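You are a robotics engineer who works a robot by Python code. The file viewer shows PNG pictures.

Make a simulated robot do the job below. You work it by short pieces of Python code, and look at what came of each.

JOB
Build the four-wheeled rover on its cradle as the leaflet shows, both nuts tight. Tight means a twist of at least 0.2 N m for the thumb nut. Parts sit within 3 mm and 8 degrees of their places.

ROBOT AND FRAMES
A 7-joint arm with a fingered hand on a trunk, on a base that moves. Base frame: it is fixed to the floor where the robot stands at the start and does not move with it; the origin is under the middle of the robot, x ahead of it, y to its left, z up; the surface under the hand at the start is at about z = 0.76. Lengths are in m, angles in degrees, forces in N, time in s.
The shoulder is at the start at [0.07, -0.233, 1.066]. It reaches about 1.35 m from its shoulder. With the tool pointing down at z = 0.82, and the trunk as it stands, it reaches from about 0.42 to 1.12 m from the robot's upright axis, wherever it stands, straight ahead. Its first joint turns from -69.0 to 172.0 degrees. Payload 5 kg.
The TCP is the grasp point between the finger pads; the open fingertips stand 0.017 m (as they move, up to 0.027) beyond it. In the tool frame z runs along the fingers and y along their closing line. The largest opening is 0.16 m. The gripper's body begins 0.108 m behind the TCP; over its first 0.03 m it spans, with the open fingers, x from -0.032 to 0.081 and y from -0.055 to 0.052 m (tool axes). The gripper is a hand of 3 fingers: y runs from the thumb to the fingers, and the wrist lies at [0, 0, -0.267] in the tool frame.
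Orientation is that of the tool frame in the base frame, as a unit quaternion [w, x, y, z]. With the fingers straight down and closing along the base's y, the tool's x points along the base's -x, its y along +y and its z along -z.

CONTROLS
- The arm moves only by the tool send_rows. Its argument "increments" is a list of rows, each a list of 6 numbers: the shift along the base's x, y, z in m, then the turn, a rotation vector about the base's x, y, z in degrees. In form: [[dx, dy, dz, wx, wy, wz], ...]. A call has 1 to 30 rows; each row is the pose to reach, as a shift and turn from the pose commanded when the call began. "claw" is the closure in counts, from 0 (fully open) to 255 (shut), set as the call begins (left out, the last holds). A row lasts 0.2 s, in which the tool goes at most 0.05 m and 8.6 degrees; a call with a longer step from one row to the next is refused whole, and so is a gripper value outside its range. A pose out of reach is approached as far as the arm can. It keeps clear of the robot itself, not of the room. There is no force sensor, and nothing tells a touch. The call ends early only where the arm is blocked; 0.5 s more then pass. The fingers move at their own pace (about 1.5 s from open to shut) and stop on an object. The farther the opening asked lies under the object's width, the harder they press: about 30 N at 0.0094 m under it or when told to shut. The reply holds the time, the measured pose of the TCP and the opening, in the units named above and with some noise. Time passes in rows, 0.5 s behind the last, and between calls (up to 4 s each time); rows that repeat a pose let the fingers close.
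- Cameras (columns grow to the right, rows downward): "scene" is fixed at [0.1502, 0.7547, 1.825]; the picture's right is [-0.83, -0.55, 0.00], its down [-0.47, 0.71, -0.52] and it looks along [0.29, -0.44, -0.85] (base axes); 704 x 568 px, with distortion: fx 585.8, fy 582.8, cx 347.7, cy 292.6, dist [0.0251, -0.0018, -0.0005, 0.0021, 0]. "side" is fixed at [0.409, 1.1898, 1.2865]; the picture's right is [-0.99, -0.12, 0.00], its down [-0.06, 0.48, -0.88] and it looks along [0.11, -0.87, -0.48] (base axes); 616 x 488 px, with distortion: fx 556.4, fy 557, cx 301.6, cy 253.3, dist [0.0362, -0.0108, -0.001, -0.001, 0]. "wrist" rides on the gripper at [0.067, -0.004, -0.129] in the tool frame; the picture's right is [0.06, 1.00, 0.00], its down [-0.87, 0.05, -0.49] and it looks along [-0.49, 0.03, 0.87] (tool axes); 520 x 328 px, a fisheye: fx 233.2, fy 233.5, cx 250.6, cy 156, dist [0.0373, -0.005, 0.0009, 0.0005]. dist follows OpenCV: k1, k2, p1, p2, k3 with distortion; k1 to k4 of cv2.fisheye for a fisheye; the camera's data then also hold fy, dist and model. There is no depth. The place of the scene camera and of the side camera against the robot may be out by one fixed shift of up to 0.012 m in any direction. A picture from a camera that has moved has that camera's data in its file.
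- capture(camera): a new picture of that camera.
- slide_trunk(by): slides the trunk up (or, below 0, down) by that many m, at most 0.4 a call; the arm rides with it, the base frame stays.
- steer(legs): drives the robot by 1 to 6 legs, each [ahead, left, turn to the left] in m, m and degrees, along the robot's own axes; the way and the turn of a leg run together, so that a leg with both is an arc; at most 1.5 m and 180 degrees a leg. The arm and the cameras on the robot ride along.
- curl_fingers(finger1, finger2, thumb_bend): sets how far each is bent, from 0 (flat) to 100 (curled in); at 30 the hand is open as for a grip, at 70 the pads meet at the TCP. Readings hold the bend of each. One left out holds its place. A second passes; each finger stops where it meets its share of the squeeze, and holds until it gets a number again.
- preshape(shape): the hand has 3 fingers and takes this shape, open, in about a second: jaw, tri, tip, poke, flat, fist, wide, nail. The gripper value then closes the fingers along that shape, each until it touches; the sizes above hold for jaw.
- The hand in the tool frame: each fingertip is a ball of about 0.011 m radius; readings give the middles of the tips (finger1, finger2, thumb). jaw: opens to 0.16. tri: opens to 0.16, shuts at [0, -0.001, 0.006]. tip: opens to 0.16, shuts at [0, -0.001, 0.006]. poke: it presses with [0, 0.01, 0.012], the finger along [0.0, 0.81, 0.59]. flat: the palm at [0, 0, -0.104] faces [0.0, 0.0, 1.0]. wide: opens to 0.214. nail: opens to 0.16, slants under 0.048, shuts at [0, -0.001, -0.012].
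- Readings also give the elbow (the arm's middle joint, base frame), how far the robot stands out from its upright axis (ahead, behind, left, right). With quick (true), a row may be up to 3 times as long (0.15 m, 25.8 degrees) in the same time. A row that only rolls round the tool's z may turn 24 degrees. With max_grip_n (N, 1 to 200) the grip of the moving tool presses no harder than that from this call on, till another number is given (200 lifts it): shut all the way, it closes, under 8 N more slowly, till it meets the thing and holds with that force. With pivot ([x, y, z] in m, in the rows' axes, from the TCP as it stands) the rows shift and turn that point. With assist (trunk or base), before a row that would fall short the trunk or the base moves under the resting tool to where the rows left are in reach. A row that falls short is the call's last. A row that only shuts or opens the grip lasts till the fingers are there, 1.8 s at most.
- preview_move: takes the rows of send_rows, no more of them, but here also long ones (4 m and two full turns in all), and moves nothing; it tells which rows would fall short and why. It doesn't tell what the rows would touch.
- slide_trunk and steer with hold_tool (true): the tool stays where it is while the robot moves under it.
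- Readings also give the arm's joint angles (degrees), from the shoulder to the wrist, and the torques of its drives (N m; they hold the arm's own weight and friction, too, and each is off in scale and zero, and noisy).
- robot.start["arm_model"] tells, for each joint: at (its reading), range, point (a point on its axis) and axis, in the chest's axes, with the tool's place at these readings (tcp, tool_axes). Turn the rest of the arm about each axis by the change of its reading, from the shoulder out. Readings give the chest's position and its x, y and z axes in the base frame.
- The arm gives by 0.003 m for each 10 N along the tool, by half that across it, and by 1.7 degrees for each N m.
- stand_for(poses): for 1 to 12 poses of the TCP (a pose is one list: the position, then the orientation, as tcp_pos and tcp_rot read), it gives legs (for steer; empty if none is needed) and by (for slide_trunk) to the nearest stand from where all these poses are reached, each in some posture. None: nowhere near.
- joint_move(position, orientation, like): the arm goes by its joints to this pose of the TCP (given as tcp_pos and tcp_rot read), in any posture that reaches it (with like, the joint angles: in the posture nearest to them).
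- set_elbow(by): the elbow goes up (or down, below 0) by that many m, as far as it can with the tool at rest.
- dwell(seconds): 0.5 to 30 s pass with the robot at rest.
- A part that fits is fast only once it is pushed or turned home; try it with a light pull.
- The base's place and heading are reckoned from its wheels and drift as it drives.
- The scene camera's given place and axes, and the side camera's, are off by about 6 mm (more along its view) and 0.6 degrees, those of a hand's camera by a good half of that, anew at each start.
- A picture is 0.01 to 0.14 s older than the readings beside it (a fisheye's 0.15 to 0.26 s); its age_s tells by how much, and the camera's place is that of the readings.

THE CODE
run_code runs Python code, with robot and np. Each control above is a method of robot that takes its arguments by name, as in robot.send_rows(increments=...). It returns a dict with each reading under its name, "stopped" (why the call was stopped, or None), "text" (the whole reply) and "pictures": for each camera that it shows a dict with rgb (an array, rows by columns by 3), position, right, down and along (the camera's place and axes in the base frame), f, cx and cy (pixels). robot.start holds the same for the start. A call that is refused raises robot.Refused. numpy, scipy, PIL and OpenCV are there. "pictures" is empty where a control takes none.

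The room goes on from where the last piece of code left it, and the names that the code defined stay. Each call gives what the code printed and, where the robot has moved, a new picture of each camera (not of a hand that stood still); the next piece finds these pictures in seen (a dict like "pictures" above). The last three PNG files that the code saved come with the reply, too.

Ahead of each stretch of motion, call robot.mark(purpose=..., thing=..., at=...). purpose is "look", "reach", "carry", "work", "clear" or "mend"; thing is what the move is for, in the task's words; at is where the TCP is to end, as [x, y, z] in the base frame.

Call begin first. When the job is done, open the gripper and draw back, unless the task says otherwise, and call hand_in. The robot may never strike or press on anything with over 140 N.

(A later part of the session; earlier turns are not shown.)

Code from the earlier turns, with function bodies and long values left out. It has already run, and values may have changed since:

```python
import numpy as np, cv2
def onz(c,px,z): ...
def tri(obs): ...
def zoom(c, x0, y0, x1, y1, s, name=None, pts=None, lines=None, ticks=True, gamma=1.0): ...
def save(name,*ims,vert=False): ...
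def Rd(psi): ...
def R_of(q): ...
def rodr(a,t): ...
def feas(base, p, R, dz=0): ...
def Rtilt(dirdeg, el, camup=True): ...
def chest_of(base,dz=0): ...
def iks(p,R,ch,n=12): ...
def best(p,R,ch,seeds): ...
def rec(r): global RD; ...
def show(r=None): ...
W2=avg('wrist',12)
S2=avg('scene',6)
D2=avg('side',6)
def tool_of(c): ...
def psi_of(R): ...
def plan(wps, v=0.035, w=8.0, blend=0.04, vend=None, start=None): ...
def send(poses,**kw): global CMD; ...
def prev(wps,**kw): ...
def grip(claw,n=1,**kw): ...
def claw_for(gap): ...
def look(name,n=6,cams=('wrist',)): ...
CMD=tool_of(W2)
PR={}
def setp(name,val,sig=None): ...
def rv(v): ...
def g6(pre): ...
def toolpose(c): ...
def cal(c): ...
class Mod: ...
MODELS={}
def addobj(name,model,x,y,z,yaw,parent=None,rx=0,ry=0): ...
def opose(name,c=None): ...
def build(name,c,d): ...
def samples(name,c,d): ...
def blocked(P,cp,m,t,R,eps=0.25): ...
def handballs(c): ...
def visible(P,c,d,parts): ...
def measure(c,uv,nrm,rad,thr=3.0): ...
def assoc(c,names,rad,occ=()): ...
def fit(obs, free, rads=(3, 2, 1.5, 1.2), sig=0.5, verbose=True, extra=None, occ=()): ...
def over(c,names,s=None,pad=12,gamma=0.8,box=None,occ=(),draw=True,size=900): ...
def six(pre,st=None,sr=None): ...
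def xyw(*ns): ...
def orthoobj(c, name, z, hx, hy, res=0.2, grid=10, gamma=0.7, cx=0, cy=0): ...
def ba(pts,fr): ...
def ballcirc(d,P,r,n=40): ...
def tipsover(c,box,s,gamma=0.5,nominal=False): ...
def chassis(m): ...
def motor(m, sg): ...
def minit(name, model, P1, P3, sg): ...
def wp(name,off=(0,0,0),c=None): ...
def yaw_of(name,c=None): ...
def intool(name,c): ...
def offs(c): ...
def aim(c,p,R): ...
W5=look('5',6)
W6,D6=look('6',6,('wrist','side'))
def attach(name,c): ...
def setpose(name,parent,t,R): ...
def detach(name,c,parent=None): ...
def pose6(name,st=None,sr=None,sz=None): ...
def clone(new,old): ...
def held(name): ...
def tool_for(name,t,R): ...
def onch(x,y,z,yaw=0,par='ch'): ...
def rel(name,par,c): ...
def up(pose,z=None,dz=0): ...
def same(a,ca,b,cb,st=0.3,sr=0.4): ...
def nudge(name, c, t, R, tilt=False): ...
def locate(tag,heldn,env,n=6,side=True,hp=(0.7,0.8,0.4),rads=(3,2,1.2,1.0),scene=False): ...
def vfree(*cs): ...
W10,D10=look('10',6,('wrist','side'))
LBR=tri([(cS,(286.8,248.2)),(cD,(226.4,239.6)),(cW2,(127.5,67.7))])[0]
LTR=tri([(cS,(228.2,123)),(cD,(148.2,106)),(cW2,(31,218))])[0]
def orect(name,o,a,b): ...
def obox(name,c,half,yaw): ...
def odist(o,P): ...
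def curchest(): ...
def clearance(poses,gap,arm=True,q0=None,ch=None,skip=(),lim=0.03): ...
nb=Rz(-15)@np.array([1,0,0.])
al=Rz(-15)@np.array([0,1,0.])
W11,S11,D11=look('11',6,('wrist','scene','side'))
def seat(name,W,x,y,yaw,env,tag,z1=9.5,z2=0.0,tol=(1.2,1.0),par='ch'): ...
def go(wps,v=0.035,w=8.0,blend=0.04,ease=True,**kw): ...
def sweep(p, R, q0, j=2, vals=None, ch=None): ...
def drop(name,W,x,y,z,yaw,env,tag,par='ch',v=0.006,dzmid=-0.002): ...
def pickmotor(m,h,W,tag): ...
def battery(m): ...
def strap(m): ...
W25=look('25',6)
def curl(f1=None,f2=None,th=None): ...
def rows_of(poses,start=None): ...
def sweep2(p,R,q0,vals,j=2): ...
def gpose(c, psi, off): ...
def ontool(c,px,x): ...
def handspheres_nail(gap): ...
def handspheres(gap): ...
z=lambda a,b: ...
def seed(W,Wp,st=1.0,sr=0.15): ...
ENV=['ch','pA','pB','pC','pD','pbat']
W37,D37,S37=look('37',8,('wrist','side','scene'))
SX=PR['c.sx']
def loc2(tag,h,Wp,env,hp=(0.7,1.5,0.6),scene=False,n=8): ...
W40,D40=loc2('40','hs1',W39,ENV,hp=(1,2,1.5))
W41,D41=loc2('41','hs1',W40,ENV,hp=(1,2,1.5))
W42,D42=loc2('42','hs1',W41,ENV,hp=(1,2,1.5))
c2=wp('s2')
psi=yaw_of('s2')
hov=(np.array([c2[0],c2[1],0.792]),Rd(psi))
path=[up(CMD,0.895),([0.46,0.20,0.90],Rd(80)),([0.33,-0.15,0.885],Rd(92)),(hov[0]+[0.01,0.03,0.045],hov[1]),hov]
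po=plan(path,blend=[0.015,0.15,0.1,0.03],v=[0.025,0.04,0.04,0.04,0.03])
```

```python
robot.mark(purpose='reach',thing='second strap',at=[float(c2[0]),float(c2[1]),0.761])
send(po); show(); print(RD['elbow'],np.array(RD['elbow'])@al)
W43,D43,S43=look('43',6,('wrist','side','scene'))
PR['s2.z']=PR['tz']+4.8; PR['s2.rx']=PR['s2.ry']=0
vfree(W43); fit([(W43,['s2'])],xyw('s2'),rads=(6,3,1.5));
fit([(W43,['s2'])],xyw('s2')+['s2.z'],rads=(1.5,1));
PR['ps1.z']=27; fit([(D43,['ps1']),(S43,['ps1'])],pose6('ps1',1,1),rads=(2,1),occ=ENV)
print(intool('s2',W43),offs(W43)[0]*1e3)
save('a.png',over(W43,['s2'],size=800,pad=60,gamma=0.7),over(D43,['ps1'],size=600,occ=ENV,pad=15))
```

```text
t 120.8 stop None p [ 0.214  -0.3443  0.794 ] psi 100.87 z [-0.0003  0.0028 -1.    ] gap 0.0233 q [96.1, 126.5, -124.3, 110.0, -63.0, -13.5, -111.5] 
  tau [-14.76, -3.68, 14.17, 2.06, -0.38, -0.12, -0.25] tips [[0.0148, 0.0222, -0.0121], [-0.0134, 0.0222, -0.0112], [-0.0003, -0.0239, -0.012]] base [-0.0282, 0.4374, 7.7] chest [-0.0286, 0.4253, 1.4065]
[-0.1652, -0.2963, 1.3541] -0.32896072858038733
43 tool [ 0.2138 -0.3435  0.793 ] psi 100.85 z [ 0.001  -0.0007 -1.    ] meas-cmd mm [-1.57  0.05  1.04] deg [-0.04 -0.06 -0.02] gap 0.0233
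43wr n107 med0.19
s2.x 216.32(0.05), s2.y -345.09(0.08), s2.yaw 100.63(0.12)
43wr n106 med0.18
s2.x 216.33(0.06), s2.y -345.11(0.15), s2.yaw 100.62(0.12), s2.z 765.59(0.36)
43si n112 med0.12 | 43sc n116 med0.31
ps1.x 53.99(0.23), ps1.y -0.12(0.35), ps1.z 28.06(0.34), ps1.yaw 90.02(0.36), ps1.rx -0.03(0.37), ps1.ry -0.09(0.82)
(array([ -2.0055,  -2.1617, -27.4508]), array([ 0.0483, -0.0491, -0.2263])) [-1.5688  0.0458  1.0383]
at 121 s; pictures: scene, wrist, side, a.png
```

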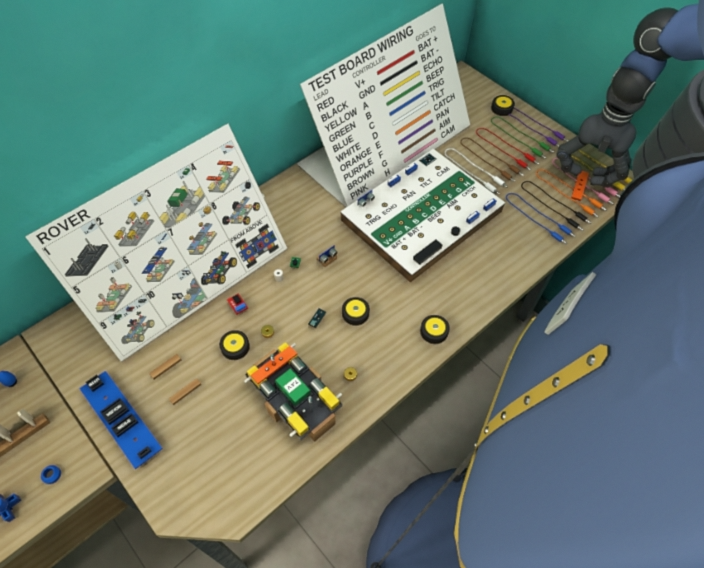

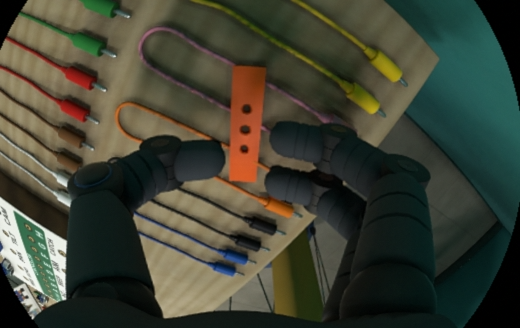

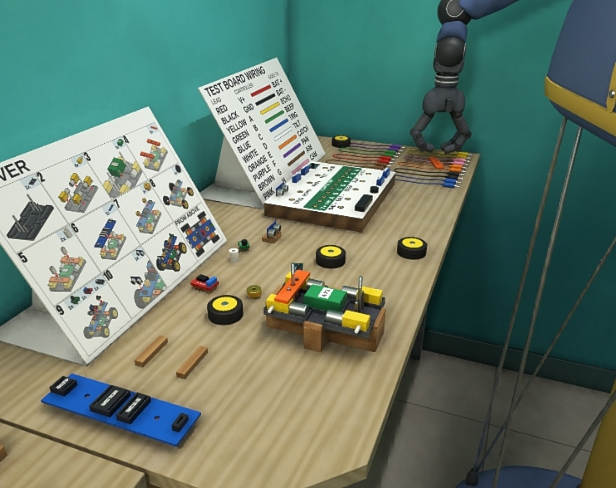

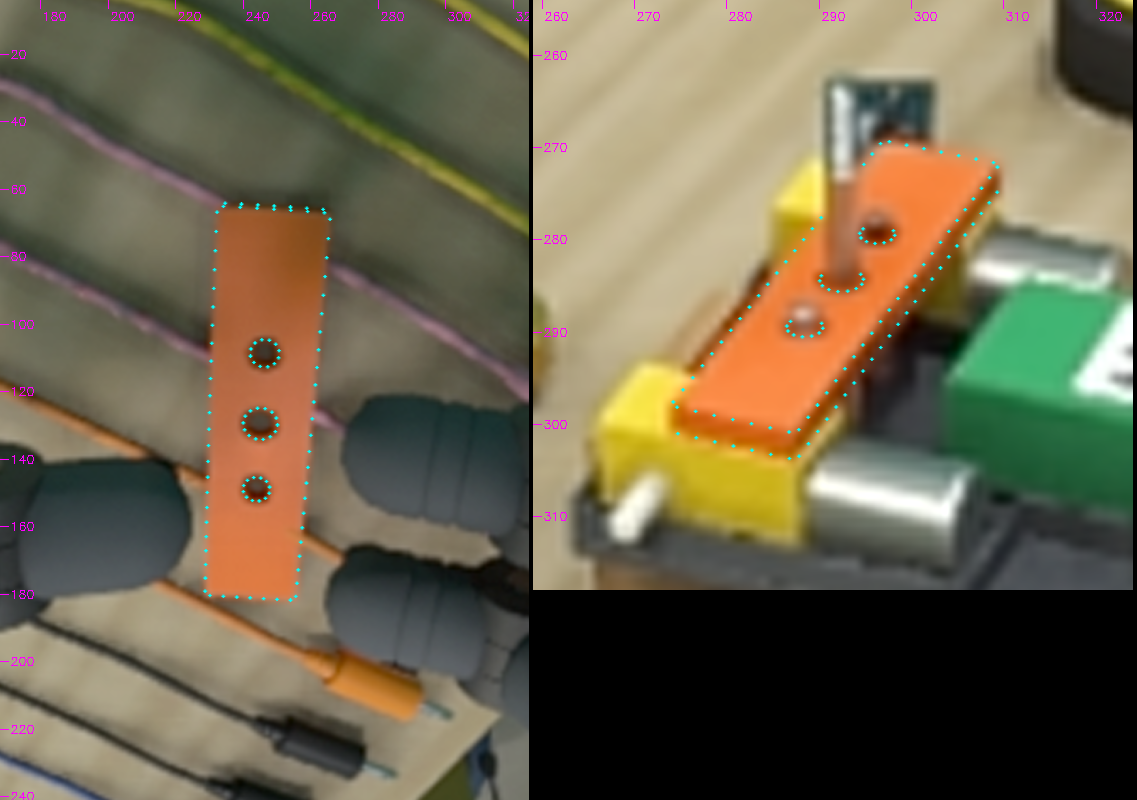

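```python
c2=wp('s2',(0,0.6,0))
go([aim(W43,np.array([c2[0],c2[1],0.7600]),Rd(yaw_of('s2')))],v=0.012); show()
grip(255,max_grip_n=6); show()
W44=look('44',4); seed(W44,W43); clone('hs2','s2'); attach('hs2',W44); PR['hs2.z']=3.8
robot.mark(purpose='carry',thing='second strap',at=[float(x) for x in onch(-54,0,26)[0]])
go([up(CMD,dz=0.035)],v=0.008); show()
W45,D45=look('45',6,('wrist','side')); seed(W45,W43)
fit([(W45,['hs2'])],pose6('hs2',2,3,0.7),rads=(4,2,1.2,1))
save('a.png',over(W45,['hs2'],size=700,pad=45,gamma=0.6),over(D45,['hs2'],size=700,pad=20))
```

```text
t 122.0 stop None p [ 0.2151 -0.345   0.7629] psi 101.03 z [-0.0031  0.0025 -1.    ] gap 0.0237 q [98.2, 125.1, -128.9, 107.6, -60.5, -14.2, -112.6] 
  tau [-14.29, -4.26, 10.96, 2.46, -0.15, 0.15, -0.22] tips [[0.0148, 0.0222, -0.0121], [-0.0153, 0.0219, -0.0116], [-0.0003, -0.0239, -0.012]] base [-0.0282, 0.4374, 7.7] chest [-0.0283, 0.4254, 1.4043]
t 123.1 stop None p [ 0.2164 -0.3449  0.7618] psi 100.96 z [-0.0028 -0.0003 -1.    ] gap 0.0148 q [98.3, 125.2, -129.0, 107.6, -60.3, -14.3, -112.6] 
  tau [-13.38, -3.87, 12.99, 2.84, -0.24, -0.29, -0.33] tips [[0.0142, 0.0177, -0.0123], [-0.0153, 0.0171, -0.0115], [-0.0001, -0.0199, -0.0119]] base [-0.0282, 0.4374, 7.7] chest [-0.0281, 0.425, 1.4041]
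44 tool [ 0.216  -0.3452  0.7607] psi 100.83 z [-0.0037 -0.0003 -1.    ] meas-cmd mm [-1.29  0.09  1.78] deg [-0.06  0.16  0.19] gap 0.0148
t 124.6 stop None p [ 0.2146 -0.3469  0.7956] psi 100.87 z [ 0.0015 -0.0013 -1.    ] gap 0.0145 q [96.5, 126.4, -124.4, 109.8, -63.3, -13.5, -111.6] 
  tau [-14.29, -4.42, 14.28, 2.43, -0.25, -0.02, -0.28] tips [[0.0142, 0.0177, -0.0123], [-0.0153, 0.0171, -0.0115], [-0.0001, -0.0199, -0.0119]] base [-0.0282, 0.4374, 7.7] chest [-0.0287, 0.4239, 1.4078]
45 tool [ 0.2151 -0.3452  0.7954] psi 100.79 z [-0.0018 -0.002  -1.    ] meas-cmd mm [-2.19  0.08  1.44] deg [-0.16  0.05  0.14] gap 0.0145
45wr n78 med0.25
hs2.x -0.01(0.19), hs2.y -1.39(0.06), hs2.z 4.04(0.41), hs2.yaw 0.26(0.12), hs2.rx -0.68(1.65), hs2.ry -1.22(0.42)
at 125 s; pictures: scene, wrist, side, a.png
```

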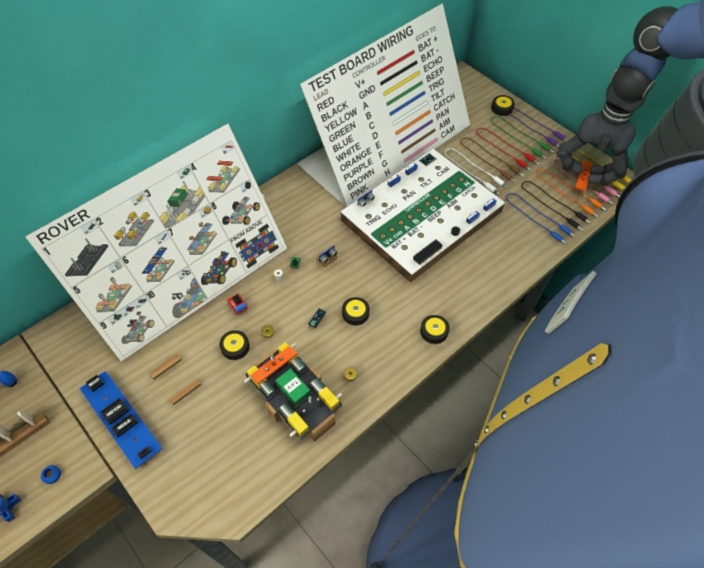

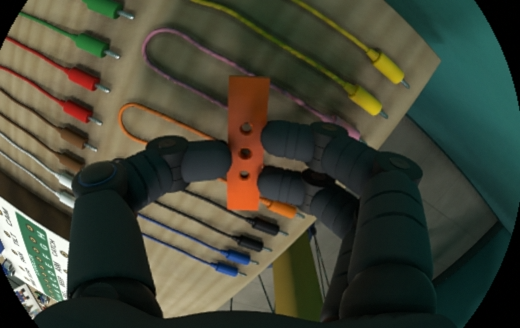

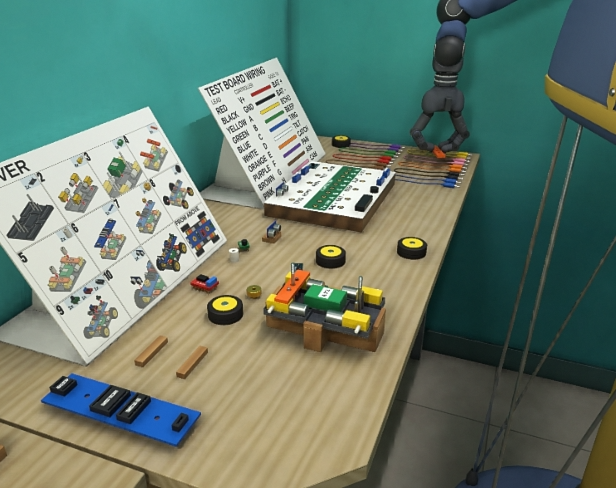

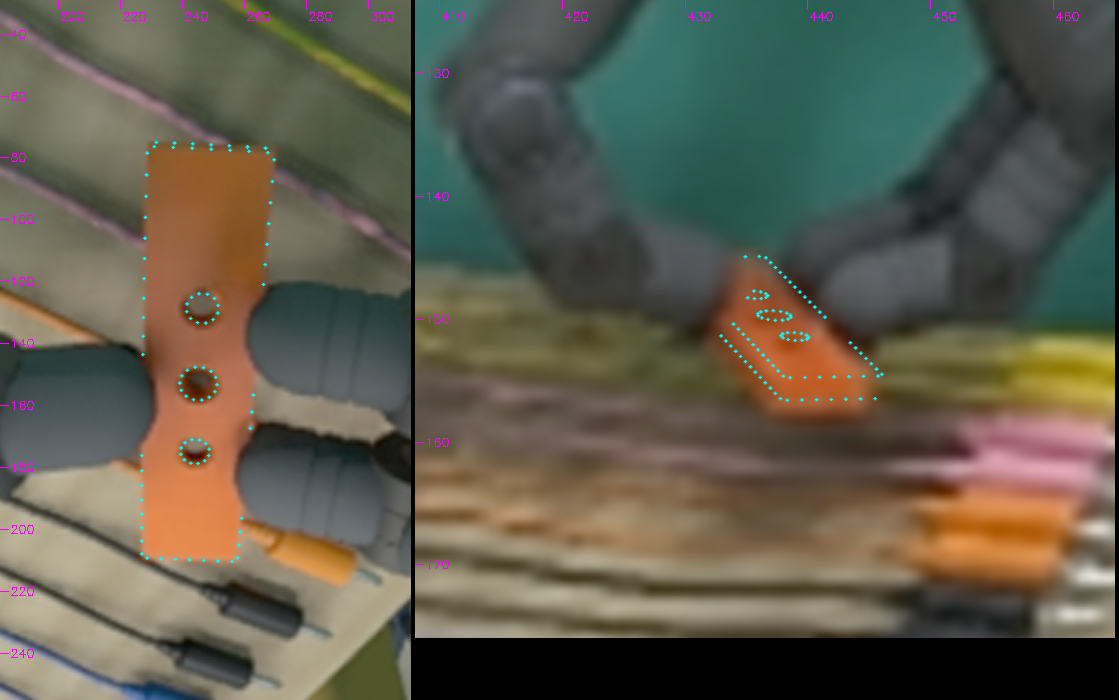

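```python
PR['hs2.rx']=-1.0; PR['hs2.ry']=-0.5
ENV=['ch','pA','pB','pC','pD','pbat','ps1']
tg=tool_for('hs2',*onch(-SX,0,76,90)); tg=(tg[0]-np.array([-0.002,0.0007,0.0013]),tg[1])
path=[(CMD[0]+[0.015,0.04,0.05],CMD[1]),([0.35,-0.1,0.885],Rd(92)),([0.43,0.25,0.895],Rd(80)),up(tg,dz=0.018),tg]
po=plan(path,blend=[0.03,0.1,0.1,0.012],v=[0.02,0.033,0.033,0.03,0.015]); clearance(po,-0.016)
send(po); show()
W46,D46=look('46',8,('wrist','side'))
fit([(W46,ENV)],vfree(W46),rads=(4,2.5,1.5),verbose=False,occ=['hs2'])
fit([(W46,ENV+['hs2']),(D46,['hs2'])],vfree(W46)+pose6('hs2',1,3,1),rads=(3,2,1.2,1),verbose=2,occ=ENV)
print(rel('hs2','ch',W46),offs(W46)[0]*1e3)
save('a.png',over(W46,['hs2','ch'],size=800,gamma=0.6,box=(150,60,310,230),occ=ENV),over(D46,['hs2','ch'],size=800,occ=ENV,box=(335,240,395,320)))
```

```text
{'wallR': (np.float64(14.2), 5, 65)} rows 34 ik err 0.0000 margin (np.float64(2.1), 18, array([ 70.,  69., -96., 142., -81., -23.,  -4.])) q end [  90.   17. -117.  129.  -68.  -16.   42.]
t 133.6 stop None p [0.4099 0.4853 0.8755] psi 75.20 z [-0.0204 -0.0031 -0.9998] gap 0.0144 q [88.9, 17.2, -116.2, 130.6, -69.6, -16.8, 43.1] 
  tau [45.65, 1.6, 13.1, 4.43, -0.27, -0.13, -0.15] tips [[0.0142, 0.0177, -0.0123], [-0.0153, 0.0171, -0.0115], [-0.0001, -0.0199, -0.0119]] base [-0.0282, 0.4374, 7.7] chest [-0.0227, 0.4315, 1.4121]
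46 tool [0.41   0.4882 0.8753] psi 75.19 z [-0.0232 -0.001  -0.9997] meas-cmd mm [-0.78  1.98  0.97] deg [0.17 0.24 0.23] gap 0.0144
46wr n804 med0.31 | 46si n75 med0.15
v46wr.x 0.37(0.10), v46wr.y -1.43(0.10), v46wr.z -0.30(0.16), v46wr.rx -0.05(0.08), v46wr.ry -0.01(0.08), v46wr.rz 0.08(0.04), hs2.x -0.24(0.10), hs2.y -1.41(0.05), hs2.z 4.17(0.20), hs2.yaw 0.27(0.11), hs2.rx -1.06(1.46), hs2.ry -0.83(0.29)
(array([-52.22,   0.04,  75.49]), array([ 0.19, -0.39, 90.32])) [-0.4102  0.5521  0.6719]
at 134 s; pictures: scene, wrist, side, a.png
```

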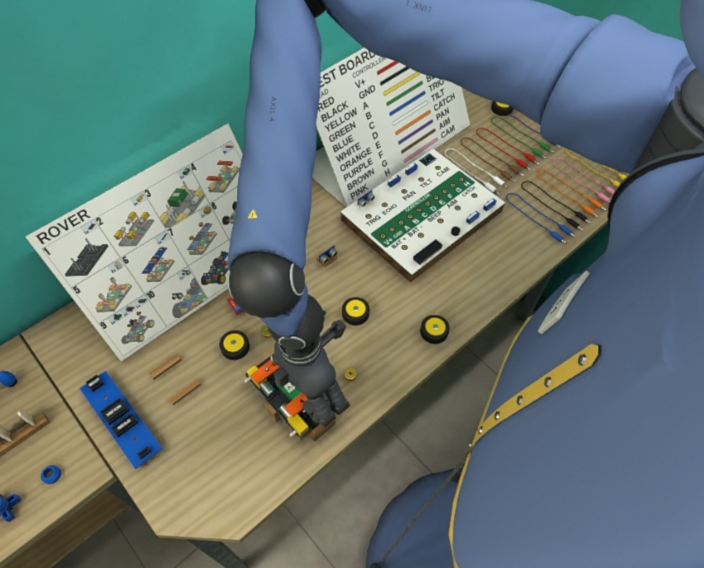

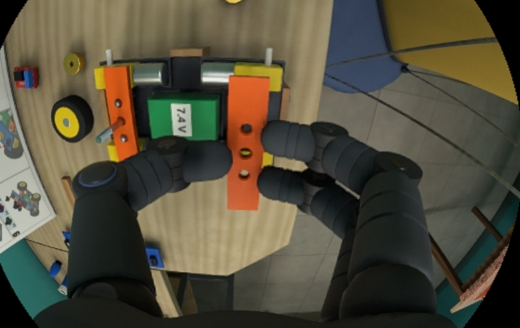

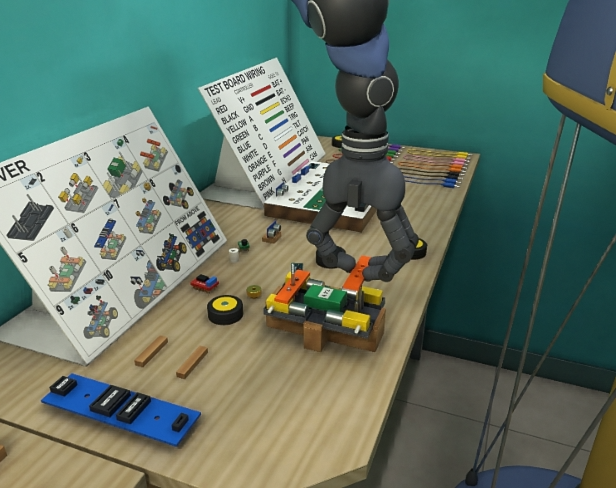

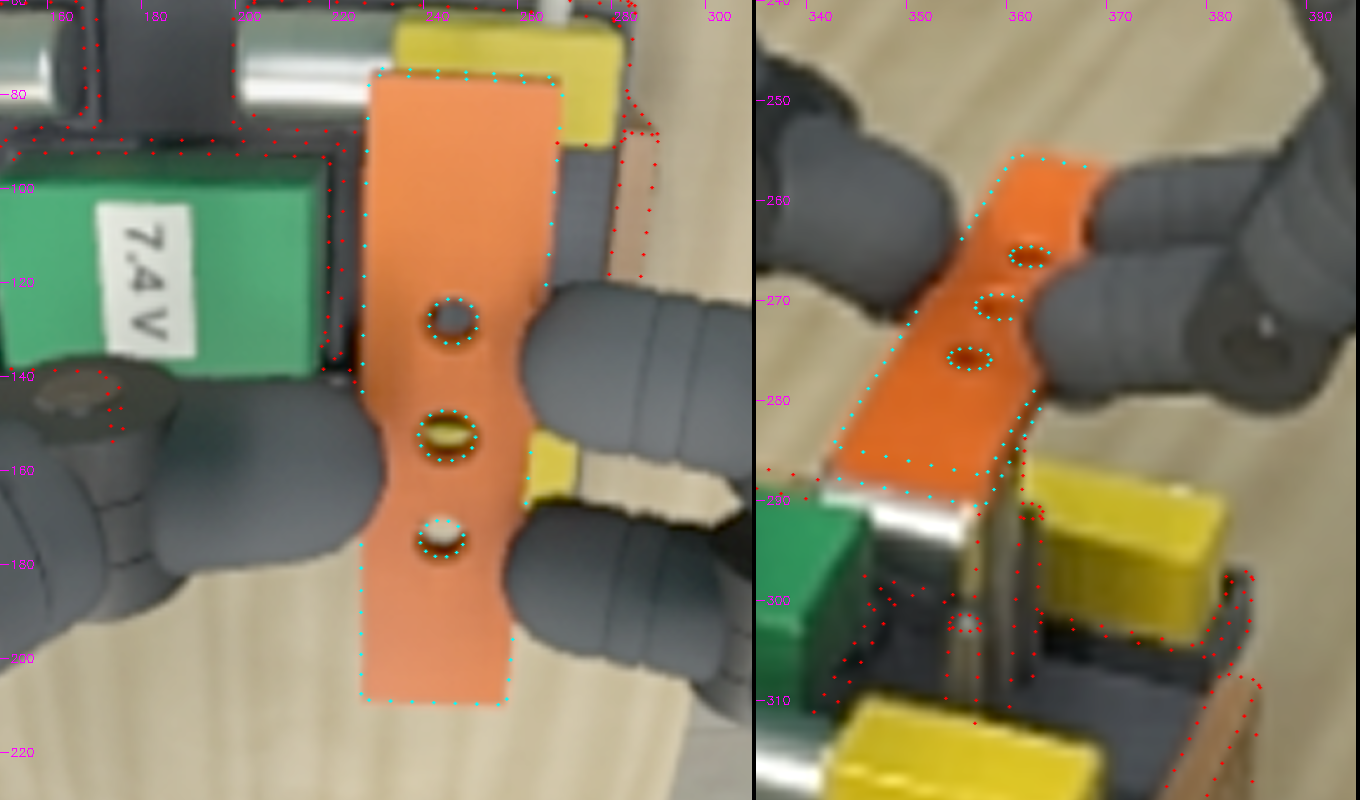

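```python
def align(h,W,x,y,z,yaw,env,tag,tol=0.45,tries=3,**kw):
    for i in range(tries):
        go([nudge(h,W,*onch(x,y,z,yaw))],v=0.005)
        V=loc2(tag+'abcd'[i],h,W,env,**kw); W=V[0]; t,e=rel(h,'ch',W)
        if np.hypot(t[0]-x,t[1]-y)<tol: return V,True
    return V,False
V,ok=align('hs2',W46,-SX,0,71.5,90,ENV,'47',tries=2)
if ok:
    go([nudge('hs2',V[0],*onch(-SX,0,64,90))],v=0.004)
    V=loc2('48','hs2',V[0],ENV,hp=(1,2,1.5))
save('a.png',over(V[0],['hs2'],size=500,gamma=0.6,box=(220,130,270,180),occ=ENV,draw=False),over(V[1],['hs2'],size=600,occ=ENV,box=(335,250,385,305)))
```

```text
47a tool [0.4078 0.4879 0.8711] psi 74.61 z [-0.0238 -0.0006 -0.9997] meas-cmd mm [-1.43  1.31  0.76] deg [ 0.18  0.27 -0.03] gap 0.0144
47awr n823 med0.33 | 47asi n81 med0.29
v47awr.x 1.24(0.10), v47awr.y -1.00(0.10), v47awr.z 1.39(0.16), v47awr.rx -0.07(0.08), v47awr.ry -0.06(0.08), v47awr.rz 0.07(0.04), hs2.x -0.08(0.10), hs2.y -1.38(0.05), hs2.z 3.77(0.19), hs2.yaw 0.28(0.11), hs2.rx -1.14(1.13), hs2.ry -1.05(0.28)
rel (array([-53.59,  -0.03,  72.58]), array([ 0.09, -0.6 , 89.74])) offs [-0.19  0.31  2.15]
48 tool [0.4073 0.4882 0.8635] psi 74.71 z [-0.0235 -0.0006 -0.9997] meas-cmd mm [-1.68  1.55  1.75] deg [ 0.18  0.25 -0.19] gap 0.0144
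48wr n809 med0.34 | 48si n80 med0.19
v48wr.x 1.36(0.09), v48wr.y -0.38(0.09), v48wr.z -0.42(0.17), v48wr.rx -0.02(0.08), v48wr.ry -0.03(0.08), v48wr.rz 0.03(0.04), hs2.x -0.34(0.10), hs2.y -1.39(0.05), hs2.z 4.17(0.20), hs2.yaw 0.27(0.11), hs2.rx -1.05(1.36), hs2.ry -0.66(0.31)
rel (array([-54.16,   0.54,  63.58]), array([ 0.21, -0.26, 89.79])) offs [-0.32  1.17  1.34]
at 135 s; pictures: scene, wrist, side, a.png
```

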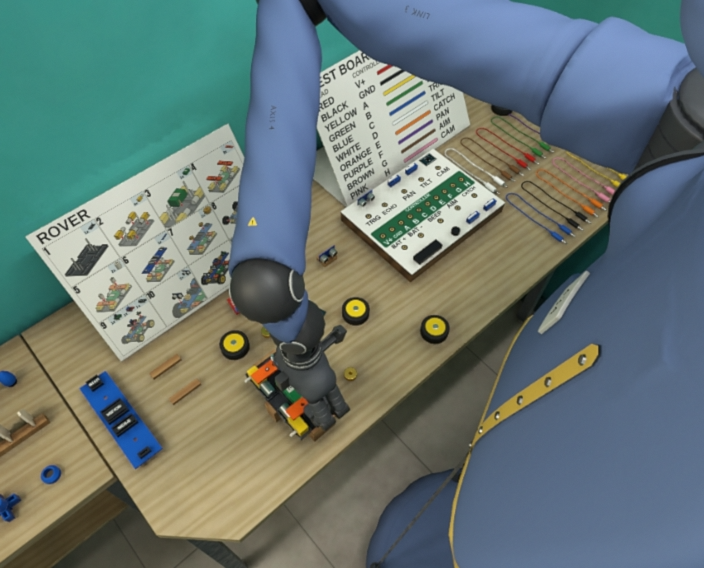

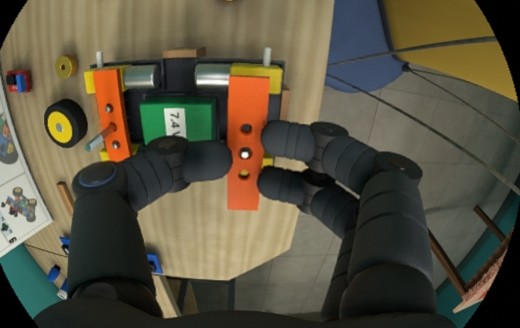

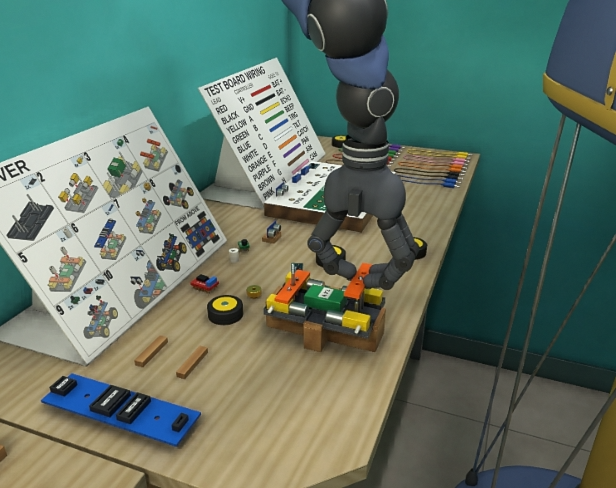

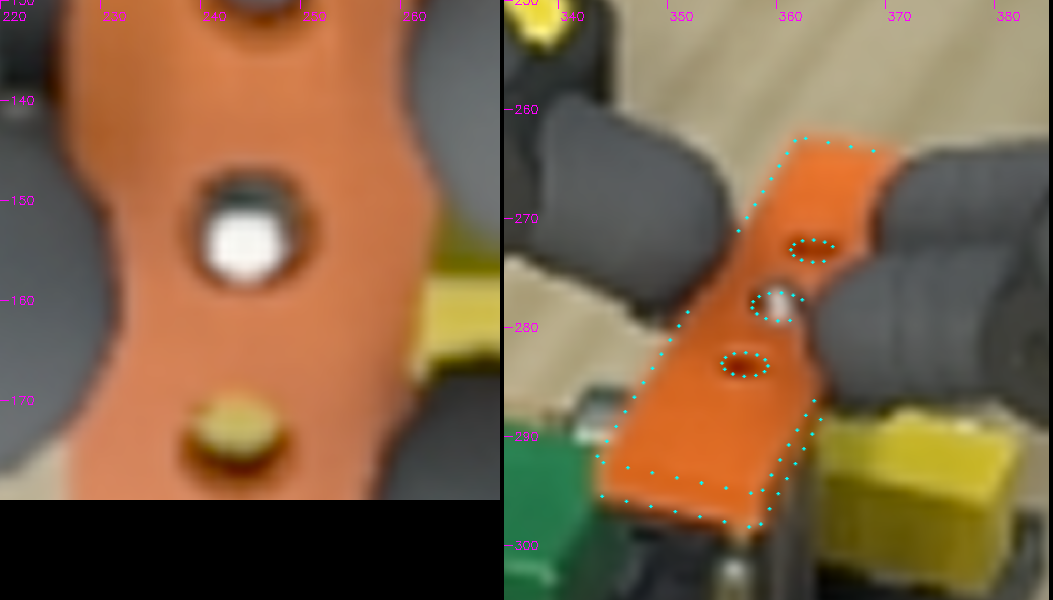

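```python
W48=V[0]
go([nudge('hs2',W48,*onch(-SX,0.3,39,90.1)),nudge('hs2',W48,*onch(-SX,0.2,28.3,90.1))],v=[0.009,0.005]); show()
W49,D49=loc2('49','hs2',W48,ENV,hp=(1,2,1.5))
save('a.png',over(W49,['hs2','ch'],size=600,gamma=0.6,box=(205,110,285,210),occ=ENV,draw=False),over(D49,['hs2'],size=600,occ=ENV,box=(330,265,390,325)))
```

```text
t 137.0 stop None p [0.4069 0.4853 0.8301] psi 75.13 z [-0.0179 -0.0062 -0.9998] gap 0.0144 q [84.8, 16.7, -118.4, 127.2, -68.5, -20.7, 40.3] 
  tau [44.98, 1.52, 12.69, 4.96, -0.41, -0.22, -0.19] tips [[0.0142, 0.0177, -0.0123], [-0.0153, 0.0171, -0.0115], [-0.0001, -0.0199, -0.0119]] base [-0.0282, 0.4374, 7.7] chest [-0.0228, 0.4315, 1.4121]
49 tool [0.4073 0.4862 0.8279] psi 75.18 z [-0.0189 -0.0081 -0.9998] meas-cmd mm [-1.97  0.02  1.51] deg [-0.23 -0.01 -0.02] gap 0.0144
49wr n717 med0.35 | 49si n66 med0.33
v49wr.x 1.28(0.05), v49wr.y 0.30(0.06), v49wr.z 0.93(0.14), v49wr.rx 0.10(0.08), v49wr.ry -0.04(0.07), v49wr.rz 0.01(0.04), hs2.x -0.29(0.11), hs2.y -1.38(0.07), hs2.z 4.19(0.25), hs2.yaw 0.24(0.13), hs2.rx -1.32(1.36), hs2.ry -1.36(0.31)
rel (array([-53.99,  -0.65,  29.43]), array([-0.41, -0.75, 90.22])) offs [-0.69  0.32  2.43]
at 137 s; pictures: scene, wrist, side, a.png
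```

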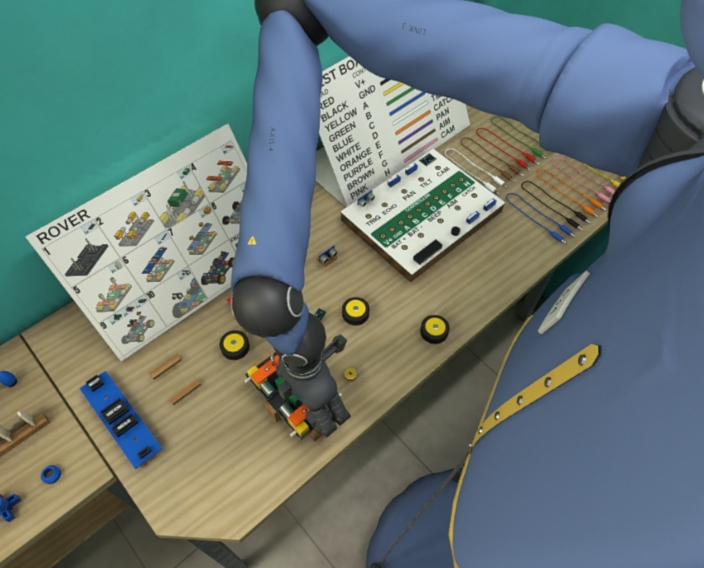

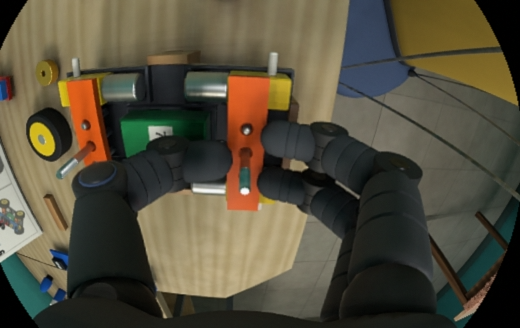

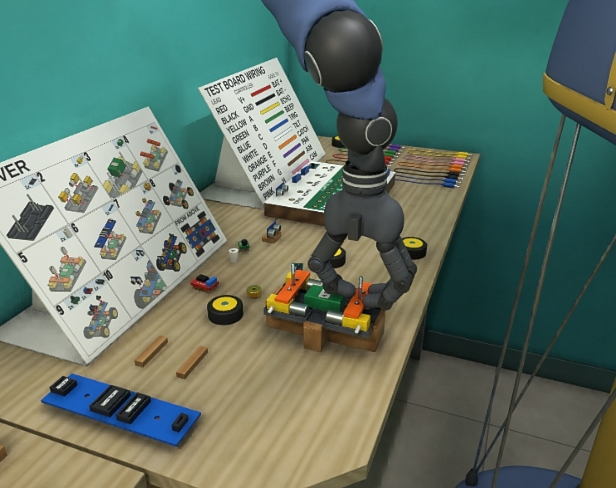

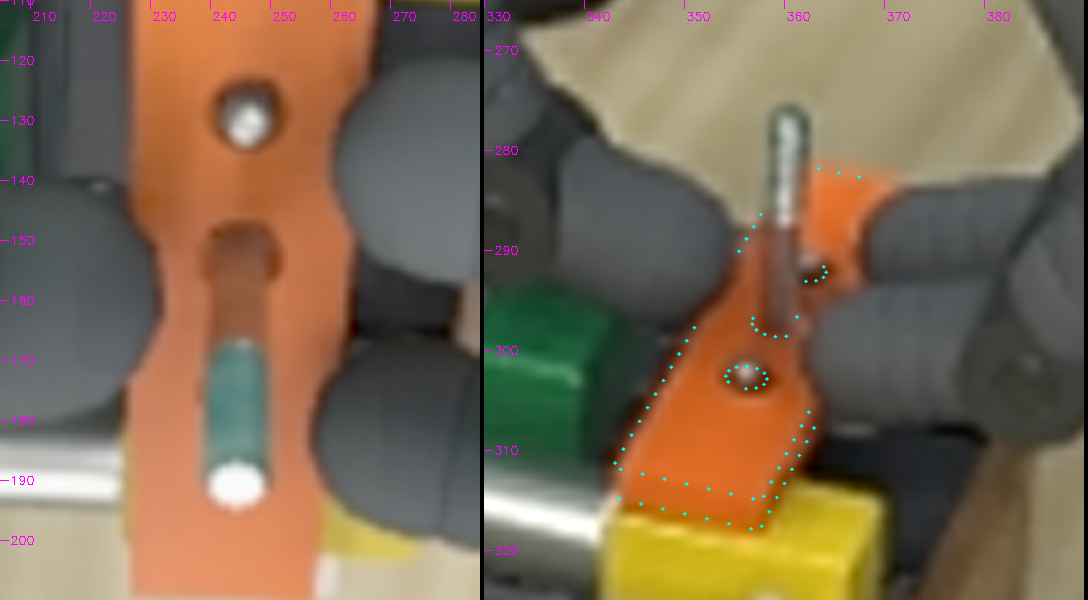

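```python
detach('hs2',W49,'ch'); clone('ps2','hs2')
for k,v in zip(('x','y','z','yaw','rx','ry'),(-SX,0,28,90,0,0)): PR['ps2.'+k]=v
robot.mark(purpose='clear',thing='second strap',at=[float(CMD[0][0]),float(CMD[0][1]),0.89])
grip(claw_for(0.022),max_grip_n=10)
go([up(CMD,0.895)],v=0.025)
ENV=['ch','pA','pB','pC','pD','pbat','ps1','ps2']
W50,D50,S50=look('50',6,('wrist','side','scene'))
fit([(W50,ENV)],vfree(W50),rads=(3,1.5),verbose=False)
fit([(W50,ENV),(D50,['ps1','ps2']),(S50,['ps1','ps2'])],vfree(W50)+pose6('ps1',1,1)+pose6('ps2',1,1),rads=(2,1),occ=ENV)
for k,v,s in [('p.r',9,1),('p.h',21,2),('p.ri',3.5,0.5),('n.r',12.5,1),('n.h',10,2),('n.ri',3,0.5)]: setp(k,v,s)
def spacer(m):
    m.cyl((0,0,0),2,PR['p.r'],-PR['p.h'],0,n=8,nc=32,w0=0.5); m.circle((0,0,0),2,PR['p.ri'],14)
def nut(m):
    m.cyl((0,0,0),2,PR['n.r'],-PR['n.h'],0,n=4,nc=36,w0=0.5); m.circle((0,0,0),2,PR['n.ri'],12)
MODELS['spacer']=spacer; MODELS['nut']=nut
a=tri([(cal(S2),(277.8,272.6)),(cal(D2),(233.6,250.5)),(cal(W2),(160.7,55.7))]); print(a); addobj('sp1','spacer',*(a[0]*1e3),0)
a=onz(cal(W11),(129.5,77.5),a[0][2]); print(a); addobj('sp2','spacer',*(a*1e3),0)
a=tri([(cal(S2),(267,330.2)),(cal(D2),(254,288.6)),(cal(W2),(238,28))]); print(a); addobj('n1','nut',*(a[0]*1e3),0)
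a=onz(cal(S2),(350,373),a[0][2]); print(a); addobj('n2','nut',*(a*1e3),0)
xyz=lambda *ns:[n+'.'+k for n in ns for k in 'xyz']
fit([(S2,['sp1','n1','n2']),(D2,['sp1','n1']),(W2,['sp1','n1']),(W11,['sp1','sp2']),(W10,['n1','n2']),(W37,['n1','n2']),(W41,['n1','n2']),(W25,['n2'])],xyz('sp1','n1','n2')+['sp2.x','sp2.y','p.r','p.h','p.ri','n.r','n.h','n.ri'],rads=(2.5,1.5,1))
save('a.png',over(W11,['sp2'],size=400),over(D2,['sp1'],size=400),over(D2,['n1'],size=400),over(W41,['n2'],size=400))
```

```text
50 tool [0.4078 0.4867 0.8964] psi 75.10 z [-0.0175 -0.002  -0.9998] meas-cmd mm [-1.38  0.48  1.36] deg [ 0.11 -0.09 -0.11] gap 0.0203
50wr n988 med0.31 | 50si n220 med0.16 | 50sc n88 med0.30
ps1.x 54.02(0.15), ps1.y -0.24(0.13), ps1.z 27.90(0.22), ps1.yaw 89.85(0.26), ps1.rx -0.24(0.37), ps1.ry -0.44(0.62), ps2.x -53.96(0.08), ps2.y -0.73(0.12), ps2.z 27.98(0.20), ps2.yaw 90.35(0.15), ps2.rx 0.09(0.31), ps2.ry -0.21(0.85)
(array([0.6553, 0.268 , 0.781 ]), [array([0.28, 0.14]), array([-0.13, -0.14]), array([0.11, 0.22])])
[0.8203 0.1167 0.781 ]
(array([0.5915, 0.3894, 0.7748]), [array([0.14, 0.03]), array([-0.06, -0.04]), array([0.07, 0.1 ])])
[0.3999 0.3746 0.7748]
2sc n227 med0.39 | 2si n151 med0.36 | 2wr n148 med0.17 | 11wr n155 med0.19 | 10wr n144 med0.22 | 37wr n147 med0.18 | 41wr n148 med0.21 | 25wr n72 med0.51
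sp1.x 654.81(0.15), sp1.y 267.17(0.17), sp1.z 780.79(0.16), n1.x 591.56(0.13), n1.y 389.43(0.07), n1.z 774.92(0.24), n2.x 399.76(0.09), n2.y 374.15(0.06), n2.z 774.24(0.22), sp2.x 820.37(0.10), sp2.y 118.02(0.09), p.r 9.09(0.06), p.h 21.72(0.60), p.ri 3.31(0.15), n.r 12.25(0.04), n.h 9.51(0.49), n.ri 3.23(0.07)
at 139 s; pictures: scene, wrist, side, a.png
```

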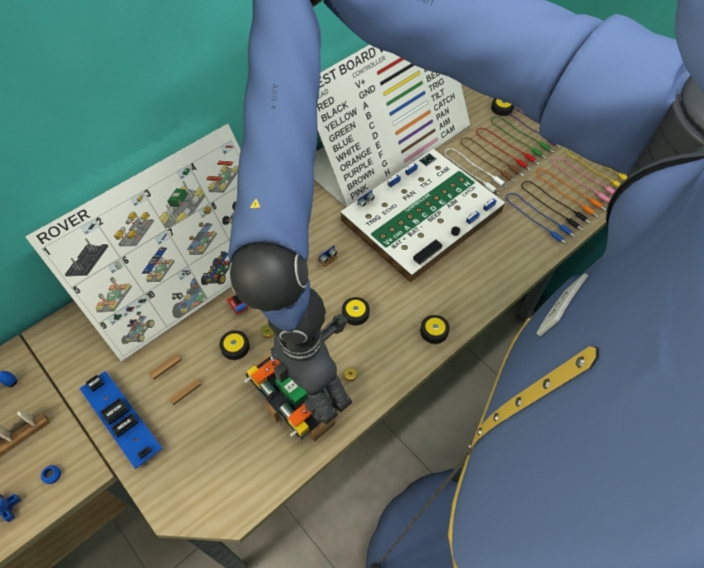

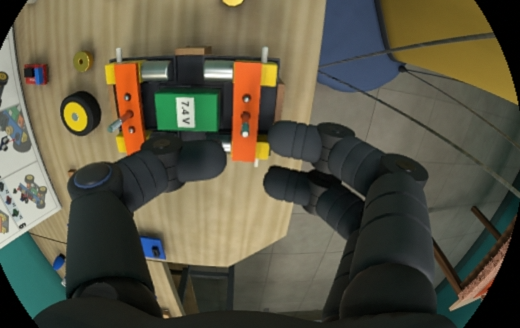

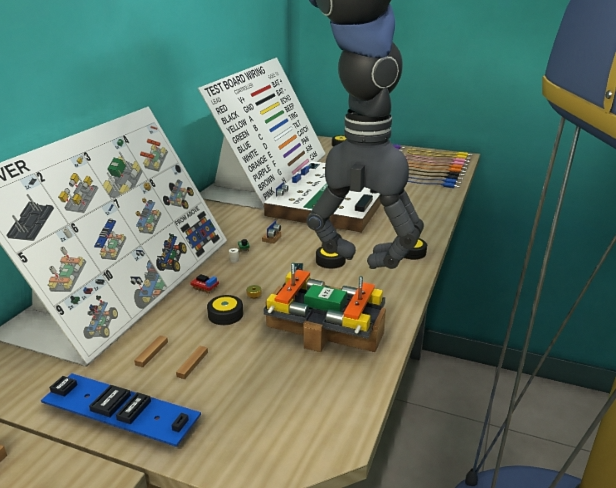

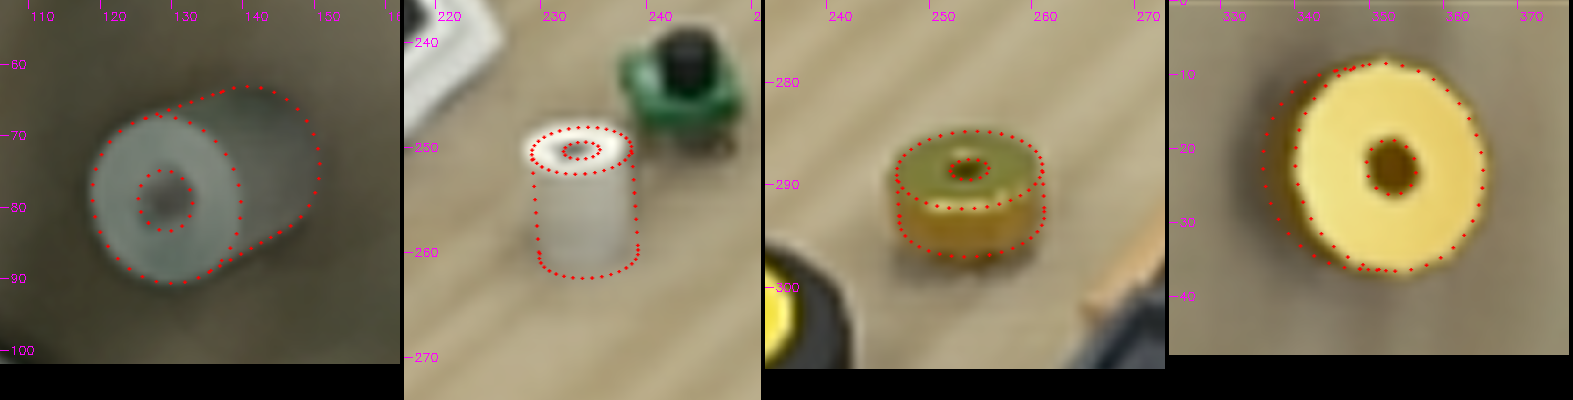

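```python
z=lambda a,b:(280+(a-903)/7,350+b/7)
seed(W6,W5)
print('gap56 f2 kn',ontool(D6,z(1555,440),-26),'mid',ontool(D6,z(1612,275),-27),'th kn',ontool(D6,z(968,255),-12),'mid',ontool(D6,z(915,95),-14))
save('a.png',zoom(S2,440,0,510,90,7,gamma=0.6),zoom(D2,265,0,335,150,5,gamma=0.6))
save('b.png',zoom(W11,20,0,280,300,4,gamma=0.55))
print('table back edge nb',onz(cal(W11),np.array([(121,10),(103,50),(88,85)]),0.7607)@nb, 'spacer',wp('sp2')@nb,wp('sp2')@al,'leaf',LBR@nb,LBR@al,LTR@nb,LTR@al)
```

```text
gap56 f2 kn [-26.   57.  -16.6] mid [-27.   64.2 -56.1] th kn [-12.  -51.4 -21.8] mid [-14.  -60.3 -58.2]
table back edge nb [0.8051 0.8036 0.8043] spacer 0.7618737821661095 0.3263229477664299 leaf 0.6114546283832603 0.367418961005785 0.7625580901820929 0.36680178626345167
at 139 s; pictures: a.png, b.png
```

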